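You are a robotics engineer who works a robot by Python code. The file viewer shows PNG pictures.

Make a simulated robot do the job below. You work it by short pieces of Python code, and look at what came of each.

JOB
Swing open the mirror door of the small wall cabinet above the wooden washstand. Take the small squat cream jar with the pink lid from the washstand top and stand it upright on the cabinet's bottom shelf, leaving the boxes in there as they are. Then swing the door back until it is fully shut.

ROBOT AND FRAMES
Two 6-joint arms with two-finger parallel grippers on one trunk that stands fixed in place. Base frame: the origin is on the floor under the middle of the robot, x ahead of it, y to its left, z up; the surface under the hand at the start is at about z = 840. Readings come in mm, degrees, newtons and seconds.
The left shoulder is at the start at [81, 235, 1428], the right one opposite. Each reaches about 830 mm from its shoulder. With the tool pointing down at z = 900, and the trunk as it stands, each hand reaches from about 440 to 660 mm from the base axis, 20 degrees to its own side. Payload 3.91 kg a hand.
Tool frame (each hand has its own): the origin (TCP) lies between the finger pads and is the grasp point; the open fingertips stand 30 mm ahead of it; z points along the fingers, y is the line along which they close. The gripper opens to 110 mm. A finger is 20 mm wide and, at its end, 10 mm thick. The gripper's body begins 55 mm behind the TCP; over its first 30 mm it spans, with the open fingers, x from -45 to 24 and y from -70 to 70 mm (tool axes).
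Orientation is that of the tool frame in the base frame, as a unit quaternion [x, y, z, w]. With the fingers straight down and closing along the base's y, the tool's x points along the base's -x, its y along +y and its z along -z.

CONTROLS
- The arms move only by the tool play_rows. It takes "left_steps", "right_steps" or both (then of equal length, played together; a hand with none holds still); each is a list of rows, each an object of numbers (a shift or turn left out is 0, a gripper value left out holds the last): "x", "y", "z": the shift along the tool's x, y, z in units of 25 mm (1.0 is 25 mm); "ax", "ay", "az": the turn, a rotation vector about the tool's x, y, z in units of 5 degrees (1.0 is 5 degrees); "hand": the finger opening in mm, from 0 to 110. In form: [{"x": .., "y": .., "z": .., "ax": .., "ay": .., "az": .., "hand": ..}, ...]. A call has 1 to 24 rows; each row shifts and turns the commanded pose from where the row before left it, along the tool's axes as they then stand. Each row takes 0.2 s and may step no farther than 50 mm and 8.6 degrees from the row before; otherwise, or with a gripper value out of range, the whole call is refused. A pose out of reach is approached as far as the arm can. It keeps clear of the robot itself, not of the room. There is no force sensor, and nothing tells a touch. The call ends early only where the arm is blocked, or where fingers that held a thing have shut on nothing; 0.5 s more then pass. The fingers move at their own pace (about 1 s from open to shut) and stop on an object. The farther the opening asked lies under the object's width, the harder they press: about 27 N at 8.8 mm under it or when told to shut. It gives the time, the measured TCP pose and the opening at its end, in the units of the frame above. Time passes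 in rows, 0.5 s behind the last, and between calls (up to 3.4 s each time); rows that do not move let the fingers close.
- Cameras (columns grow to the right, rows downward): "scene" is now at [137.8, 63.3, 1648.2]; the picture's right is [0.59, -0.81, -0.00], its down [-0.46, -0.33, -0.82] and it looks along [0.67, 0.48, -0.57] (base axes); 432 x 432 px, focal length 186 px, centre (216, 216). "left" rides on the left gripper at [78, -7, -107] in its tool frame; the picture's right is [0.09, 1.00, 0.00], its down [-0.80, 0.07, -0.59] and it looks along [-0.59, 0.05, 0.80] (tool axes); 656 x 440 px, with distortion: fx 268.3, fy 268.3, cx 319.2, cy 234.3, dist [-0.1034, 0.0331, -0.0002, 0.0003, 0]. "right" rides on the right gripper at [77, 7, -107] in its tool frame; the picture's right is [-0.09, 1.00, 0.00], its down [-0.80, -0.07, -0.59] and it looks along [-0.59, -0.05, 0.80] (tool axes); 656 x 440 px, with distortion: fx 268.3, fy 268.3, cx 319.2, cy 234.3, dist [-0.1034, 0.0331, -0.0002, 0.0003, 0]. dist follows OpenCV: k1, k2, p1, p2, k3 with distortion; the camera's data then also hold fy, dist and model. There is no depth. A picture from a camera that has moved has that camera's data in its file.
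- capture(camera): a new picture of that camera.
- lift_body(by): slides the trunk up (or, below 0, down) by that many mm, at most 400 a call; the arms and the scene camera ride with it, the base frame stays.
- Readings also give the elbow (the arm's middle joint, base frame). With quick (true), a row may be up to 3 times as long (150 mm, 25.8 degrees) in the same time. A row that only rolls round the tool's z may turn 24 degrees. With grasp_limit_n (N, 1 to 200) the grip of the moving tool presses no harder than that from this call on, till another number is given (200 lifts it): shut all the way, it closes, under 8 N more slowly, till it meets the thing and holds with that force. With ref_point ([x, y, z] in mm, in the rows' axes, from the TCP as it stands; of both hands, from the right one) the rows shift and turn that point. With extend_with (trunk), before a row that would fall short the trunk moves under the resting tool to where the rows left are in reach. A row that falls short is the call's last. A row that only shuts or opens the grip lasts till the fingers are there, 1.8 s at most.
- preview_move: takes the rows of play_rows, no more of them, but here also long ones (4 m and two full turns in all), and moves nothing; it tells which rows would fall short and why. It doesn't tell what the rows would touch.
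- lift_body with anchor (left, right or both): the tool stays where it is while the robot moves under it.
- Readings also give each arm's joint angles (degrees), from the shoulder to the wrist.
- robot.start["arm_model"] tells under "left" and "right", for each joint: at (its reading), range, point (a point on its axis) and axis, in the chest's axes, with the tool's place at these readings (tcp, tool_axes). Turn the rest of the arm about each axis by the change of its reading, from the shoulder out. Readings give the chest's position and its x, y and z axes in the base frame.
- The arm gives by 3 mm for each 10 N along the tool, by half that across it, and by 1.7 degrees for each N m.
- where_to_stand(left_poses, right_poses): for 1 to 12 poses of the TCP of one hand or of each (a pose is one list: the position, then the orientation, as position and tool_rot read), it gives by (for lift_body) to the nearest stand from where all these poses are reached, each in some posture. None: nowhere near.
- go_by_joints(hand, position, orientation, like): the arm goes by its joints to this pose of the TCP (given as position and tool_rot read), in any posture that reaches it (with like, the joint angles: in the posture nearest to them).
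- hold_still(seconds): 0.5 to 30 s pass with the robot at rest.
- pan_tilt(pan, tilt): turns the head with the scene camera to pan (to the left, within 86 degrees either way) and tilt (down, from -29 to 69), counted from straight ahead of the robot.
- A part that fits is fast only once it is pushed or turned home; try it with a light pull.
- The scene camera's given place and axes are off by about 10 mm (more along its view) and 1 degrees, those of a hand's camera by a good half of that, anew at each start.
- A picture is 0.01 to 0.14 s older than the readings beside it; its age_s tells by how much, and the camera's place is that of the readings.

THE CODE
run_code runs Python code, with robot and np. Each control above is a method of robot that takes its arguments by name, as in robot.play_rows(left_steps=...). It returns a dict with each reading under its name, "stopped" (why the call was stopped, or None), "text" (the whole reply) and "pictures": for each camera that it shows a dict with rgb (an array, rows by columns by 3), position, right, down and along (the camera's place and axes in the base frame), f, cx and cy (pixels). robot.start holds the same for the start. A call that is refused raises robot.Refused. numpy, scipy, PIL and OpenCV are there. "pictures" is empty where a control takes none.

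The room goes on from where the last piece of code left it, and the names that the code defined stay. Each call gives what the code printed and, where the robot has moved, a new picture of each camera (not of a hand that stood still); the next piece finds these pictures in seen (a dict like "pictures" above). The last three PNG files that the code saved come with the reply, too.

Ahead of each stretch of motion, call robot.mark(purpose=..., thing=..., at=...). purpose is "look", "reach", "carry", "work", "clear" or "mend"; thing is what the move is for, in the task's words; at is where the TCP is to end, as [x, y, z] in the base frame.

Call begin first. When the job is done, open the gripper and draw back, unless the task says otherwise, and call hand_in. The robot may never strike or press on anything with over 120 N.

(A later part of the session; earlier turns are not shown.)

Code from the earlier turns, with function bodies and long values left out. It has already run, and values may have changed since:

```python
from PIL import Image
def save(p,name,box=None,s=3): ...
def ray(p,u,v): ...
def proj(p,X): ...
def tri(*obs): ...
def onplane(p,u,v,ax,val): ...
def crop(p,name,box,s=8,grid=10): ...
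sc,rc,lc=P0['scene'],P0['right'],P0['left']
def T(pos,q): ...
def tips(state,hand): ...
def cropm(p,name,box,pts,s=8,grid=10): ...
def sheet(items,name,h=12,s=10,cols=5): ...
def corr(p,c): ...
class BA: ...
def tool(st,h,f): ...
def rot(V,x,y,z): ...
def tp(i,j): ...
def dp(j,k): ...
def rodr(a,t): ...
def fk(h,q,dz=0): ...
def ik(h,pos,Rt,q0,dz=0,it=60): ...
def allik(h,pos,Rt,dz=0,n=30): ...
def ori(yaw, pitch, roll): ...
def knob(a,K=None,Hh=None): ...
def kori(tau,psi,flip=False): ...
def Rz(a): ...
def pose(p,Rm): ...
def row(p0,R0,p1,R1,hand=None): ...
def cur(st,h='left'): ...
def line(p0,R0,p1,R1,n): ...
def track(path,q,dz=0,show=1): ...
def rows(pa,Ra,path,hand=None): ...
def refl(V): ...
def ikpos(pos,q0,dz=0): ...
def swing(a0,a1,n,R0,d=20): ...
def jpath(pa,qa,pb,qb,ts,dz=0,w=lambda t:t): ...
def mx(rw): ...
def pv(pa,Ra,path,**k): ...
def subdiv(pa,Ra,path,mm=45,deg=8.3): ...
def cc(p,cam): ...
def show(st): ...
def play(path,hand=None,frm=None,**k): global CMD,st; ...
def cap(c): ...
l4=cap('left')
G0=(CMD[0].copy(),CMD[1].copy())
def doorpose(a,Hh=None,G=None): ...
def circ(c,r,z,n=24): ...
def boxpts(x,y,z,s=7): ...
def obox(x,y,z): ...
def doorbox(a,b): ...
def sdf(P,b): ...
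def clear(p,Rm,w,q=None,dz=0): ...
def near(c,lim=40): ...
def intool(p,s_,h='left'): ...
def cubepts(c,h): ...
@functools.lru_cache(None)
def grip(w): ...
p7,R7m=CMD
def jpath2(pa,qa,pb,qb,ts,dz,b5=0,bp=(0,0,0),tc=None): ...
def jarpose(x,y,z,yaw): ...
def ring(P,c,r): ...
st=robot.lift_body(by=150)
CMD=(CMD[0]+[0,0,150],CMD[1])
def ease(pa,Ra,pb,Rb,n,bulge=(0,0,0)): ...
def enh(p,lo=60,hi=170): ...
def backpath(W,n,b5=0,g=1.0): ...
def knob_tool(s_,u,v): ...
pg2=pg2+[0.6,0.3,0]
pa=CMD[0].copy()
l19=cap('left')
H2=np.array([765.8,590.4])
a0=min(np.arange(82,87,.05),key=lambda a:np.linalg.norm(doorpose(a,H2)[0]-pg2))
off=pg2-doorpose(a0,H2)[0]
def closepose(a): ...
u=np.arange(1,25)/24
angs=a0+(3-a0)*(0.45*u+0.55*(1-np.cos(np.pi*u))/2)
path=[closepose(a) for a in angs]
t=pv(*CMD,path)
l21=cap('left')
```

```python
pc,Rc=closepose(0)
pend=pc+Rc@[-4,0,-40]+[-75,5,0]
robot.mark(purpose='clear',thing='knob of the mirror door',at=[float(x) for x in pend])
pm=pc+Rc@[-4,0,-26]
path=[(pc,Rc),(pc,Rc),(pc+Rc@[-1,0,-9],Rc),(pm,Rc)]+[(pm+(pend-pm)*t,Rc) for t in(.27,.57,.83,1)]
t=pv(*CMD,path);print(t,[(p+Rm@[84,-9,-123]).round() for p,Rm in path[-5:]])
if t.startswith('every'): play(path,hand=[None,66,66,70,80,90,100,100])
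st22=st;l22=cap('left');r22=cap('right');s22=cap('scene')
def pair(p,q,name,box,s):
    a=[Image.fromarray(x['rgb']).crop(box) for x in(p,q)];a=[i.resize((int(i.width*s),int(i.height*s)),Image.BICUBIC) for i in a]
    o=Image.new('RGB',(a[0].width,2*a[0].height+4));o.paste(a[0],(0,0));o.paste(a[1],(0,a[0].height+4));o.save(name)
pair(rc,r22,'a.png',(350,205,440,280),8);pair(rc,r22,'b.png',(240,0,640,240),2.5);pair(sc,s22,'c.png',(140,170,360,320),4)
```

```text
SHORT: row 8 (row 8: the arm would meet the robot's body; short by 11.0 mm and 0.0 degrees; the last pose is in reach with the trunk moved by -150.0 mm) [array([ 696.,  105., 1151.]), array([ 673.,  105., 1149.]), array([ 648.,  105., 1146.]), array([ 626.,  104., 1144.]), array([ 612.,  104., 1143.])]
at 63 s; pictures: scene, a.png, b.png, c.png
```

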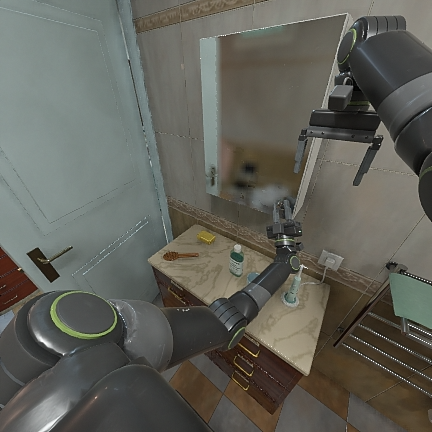

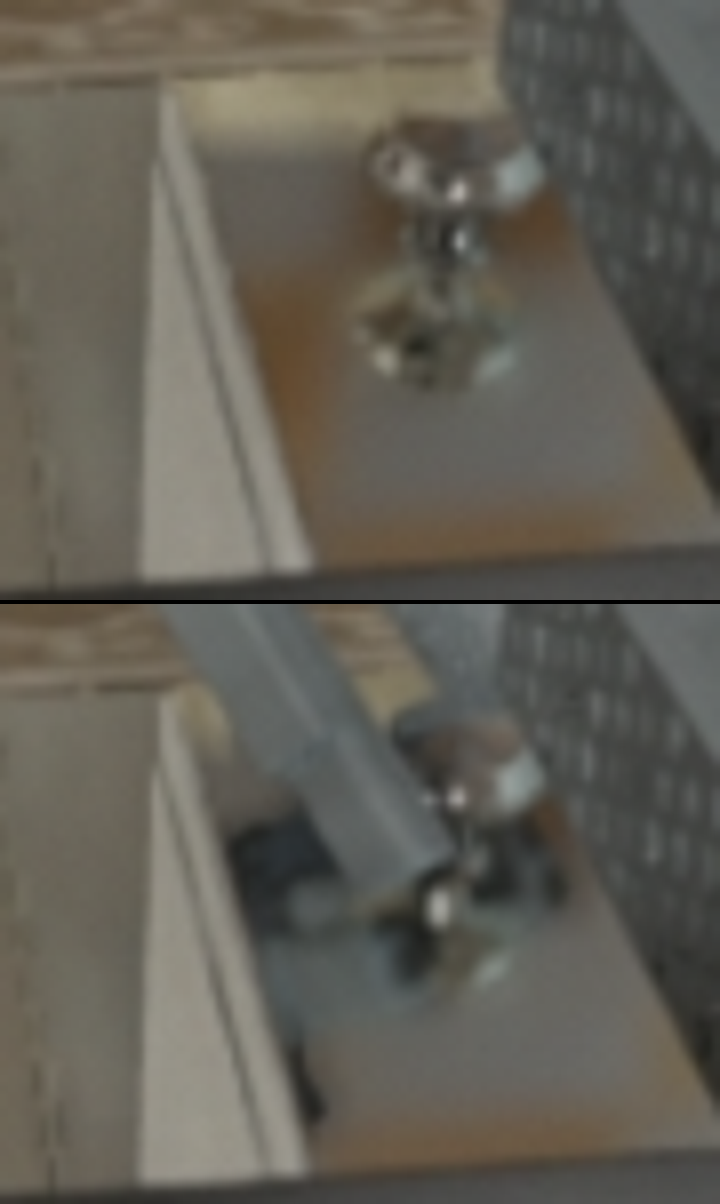

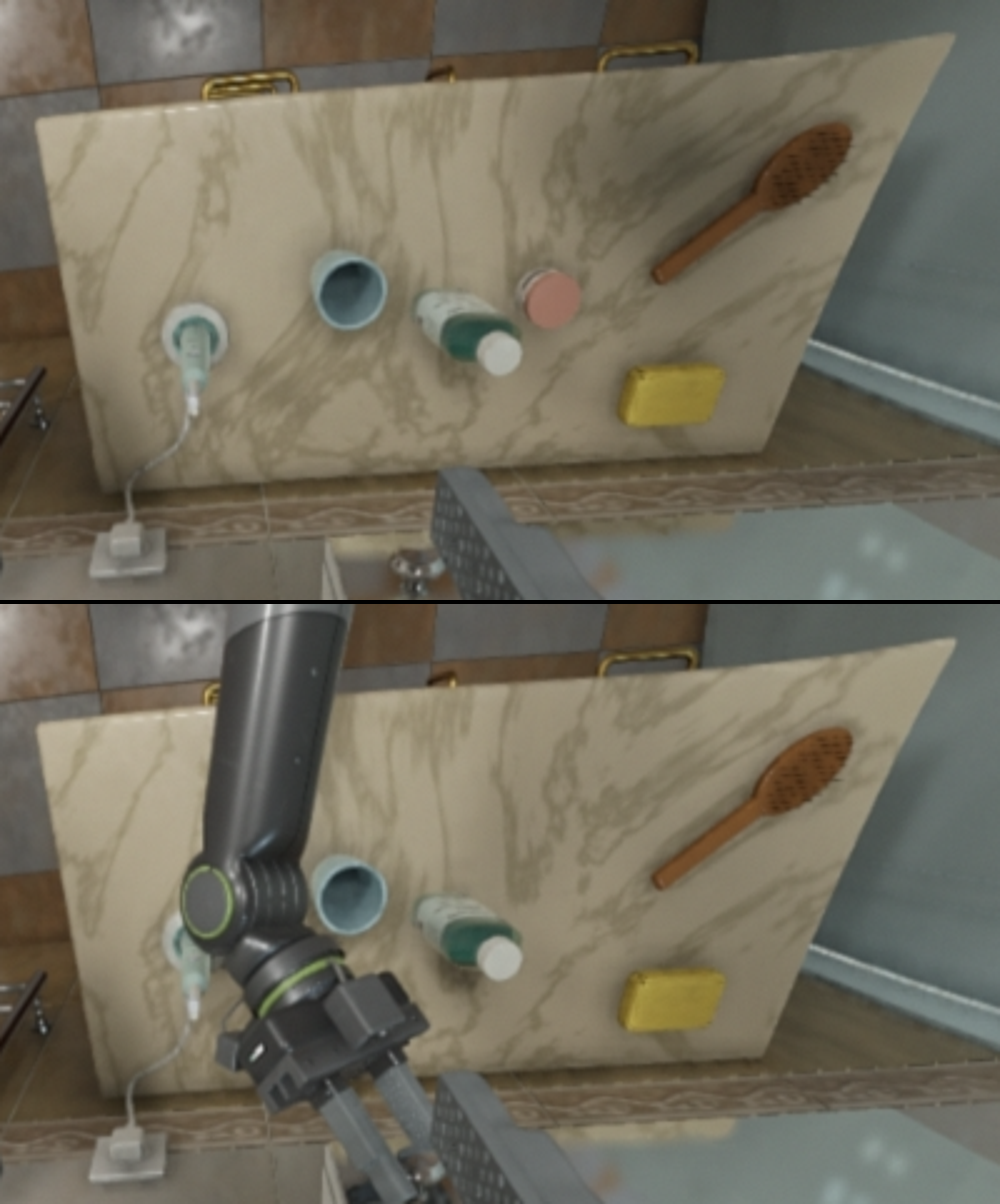

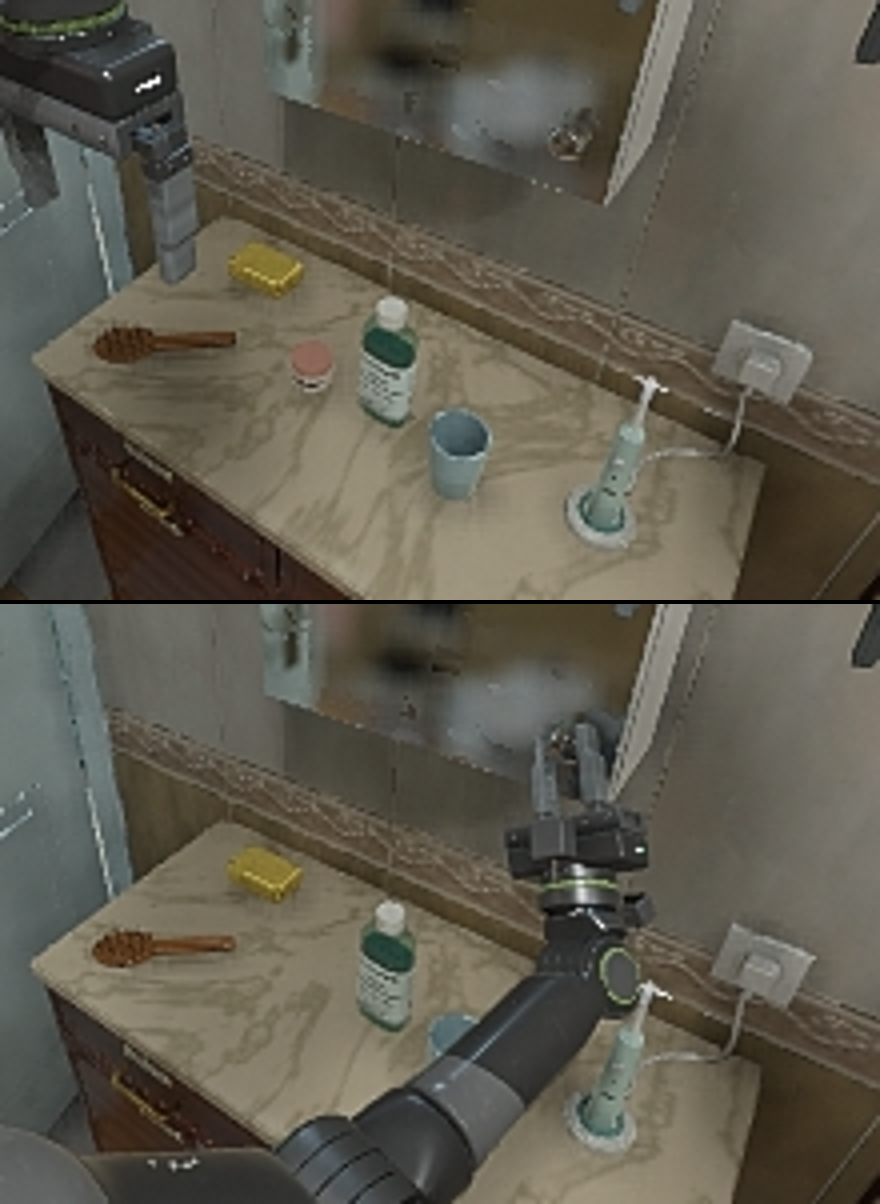

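```python
pend=np.array([615.,250,1260])
robot.mark(purpose='clear',thing='knob of the mirror door',at=[float(x) for x in pend])
ctl=pm+[-42,-8,-6]
path=[(pc,Rc),(pc,Rc),(pc+Rc@[-1,0,-9],Rc),(pm,Rc)]+[((1-t)**2*pm+2*t*(1-t)*ctl+t*t*pend,Rc) for t in(.22,.46,.68,.87,1)]
t=pv(*CMD,path);print(t,[(p+Rm@[84,-9,-123]).round() for p,Rm in path[-6:]])
if t.startswith('every'): play(path,hand=[None,66,66,70,80,90,100,110,110])
st22=st;l22=cap('left');r22=cap('right');s22=cap('scene')
pair(rc,r22,'a.png',(350,205,440,280),8);pair(rc,r22,'b.png',(240,0,640,240),2.5);pair(sc,s22,'c.png',(140,170,360,320),4)
```

```text
every row is in reach [array([ 696.,  105., 1151.]), array([ 677.,  105., 1149.]), array([ 654.,  112., 1147.]), array([ 632.,  125., 1146.]), array([ 612.,  142., 1146.]), array([ 598.,  156., 1146.])]
t 65.8 stopped None L [615.5, 246.9, 1262.5] [-0.29, 0.335, -0.107, 0.89] w 110.0 q [17.3, -6.9, 0.0, 86.4, 41.4, 42.3, -17.3] elbow [200.4, 189.0, 1101.2] R [595.6, 98.9, 1509.7] chest [6.8, 2.7, 1428.3]
err [ 0.5 -3.1  2.5] [-0.01  0.28  0.07]
at 66 s; pictures: scene, left, a.png, b.png, c.png
```

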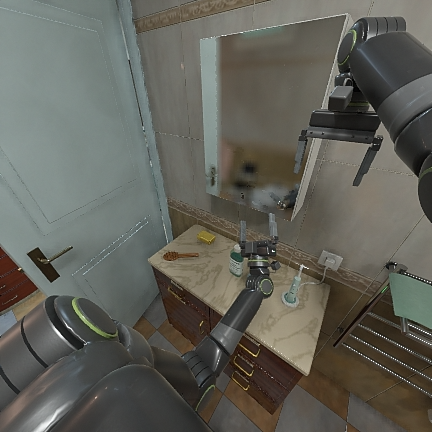

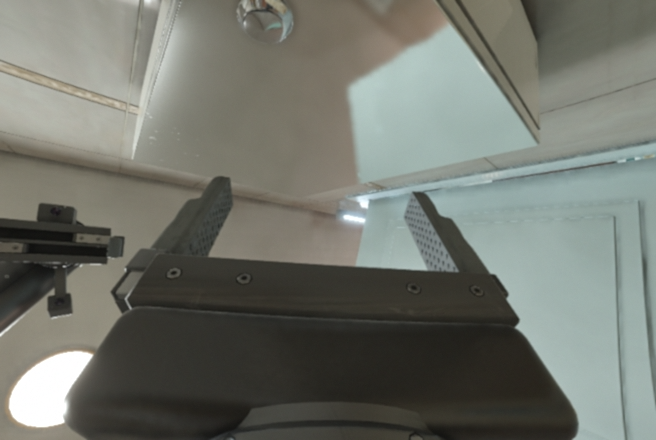

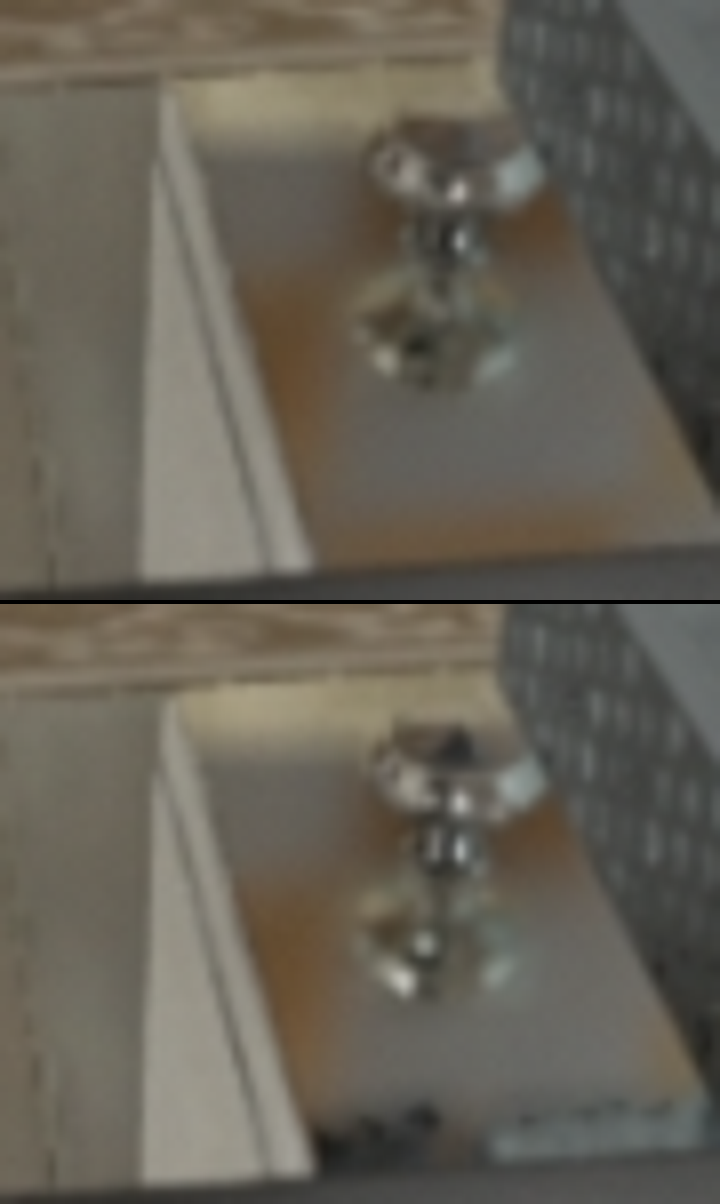

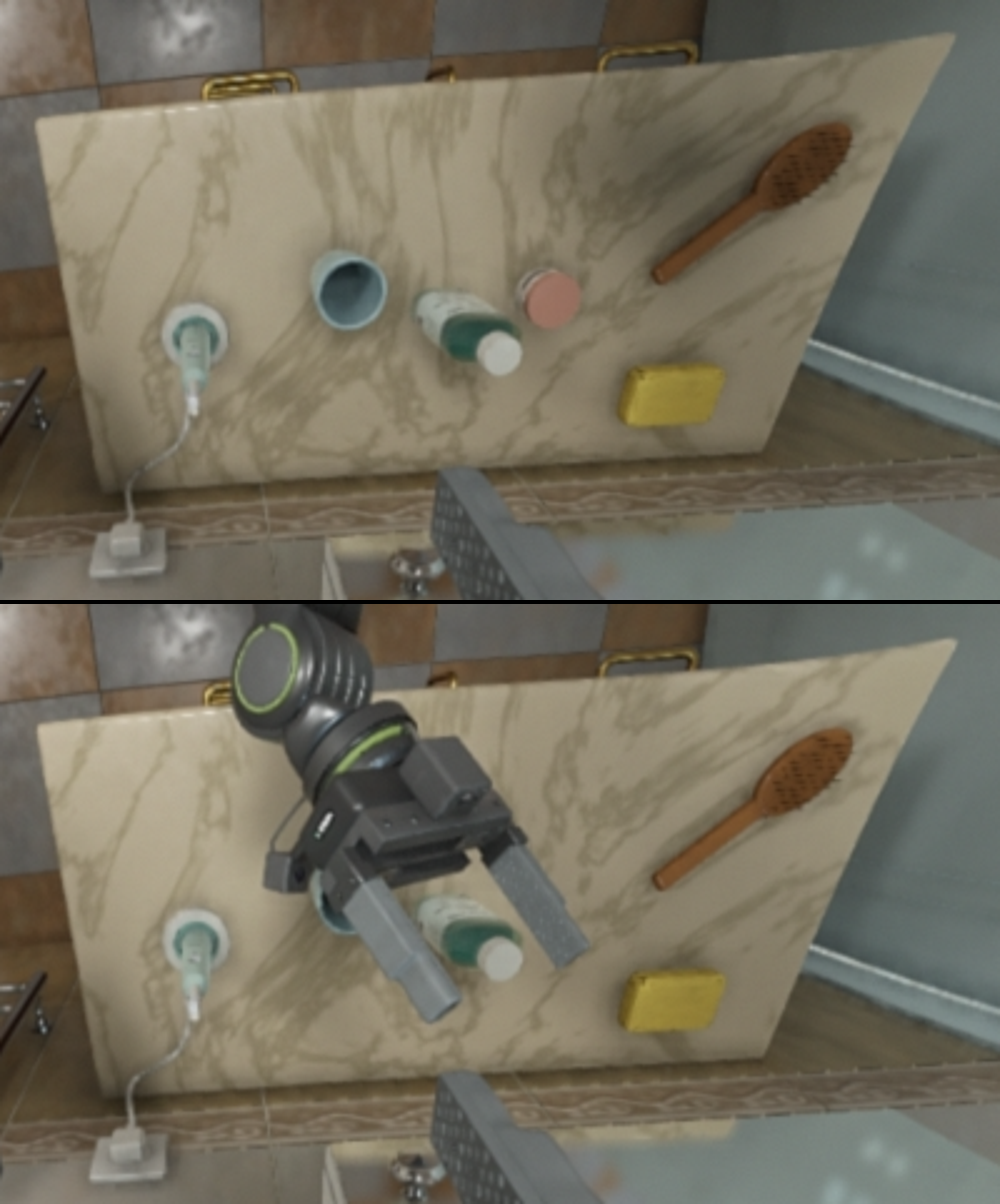

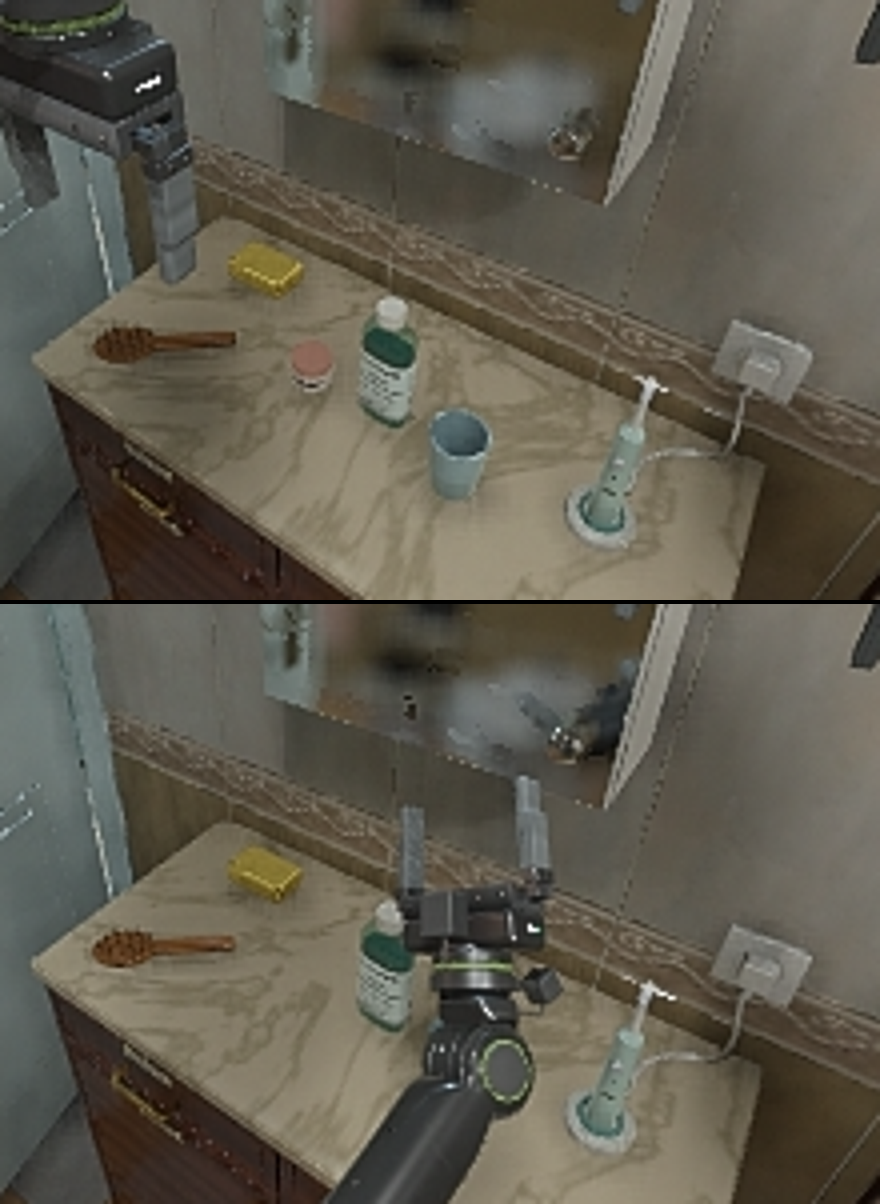

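Request:
hand_in()

```text
Handed in.
```

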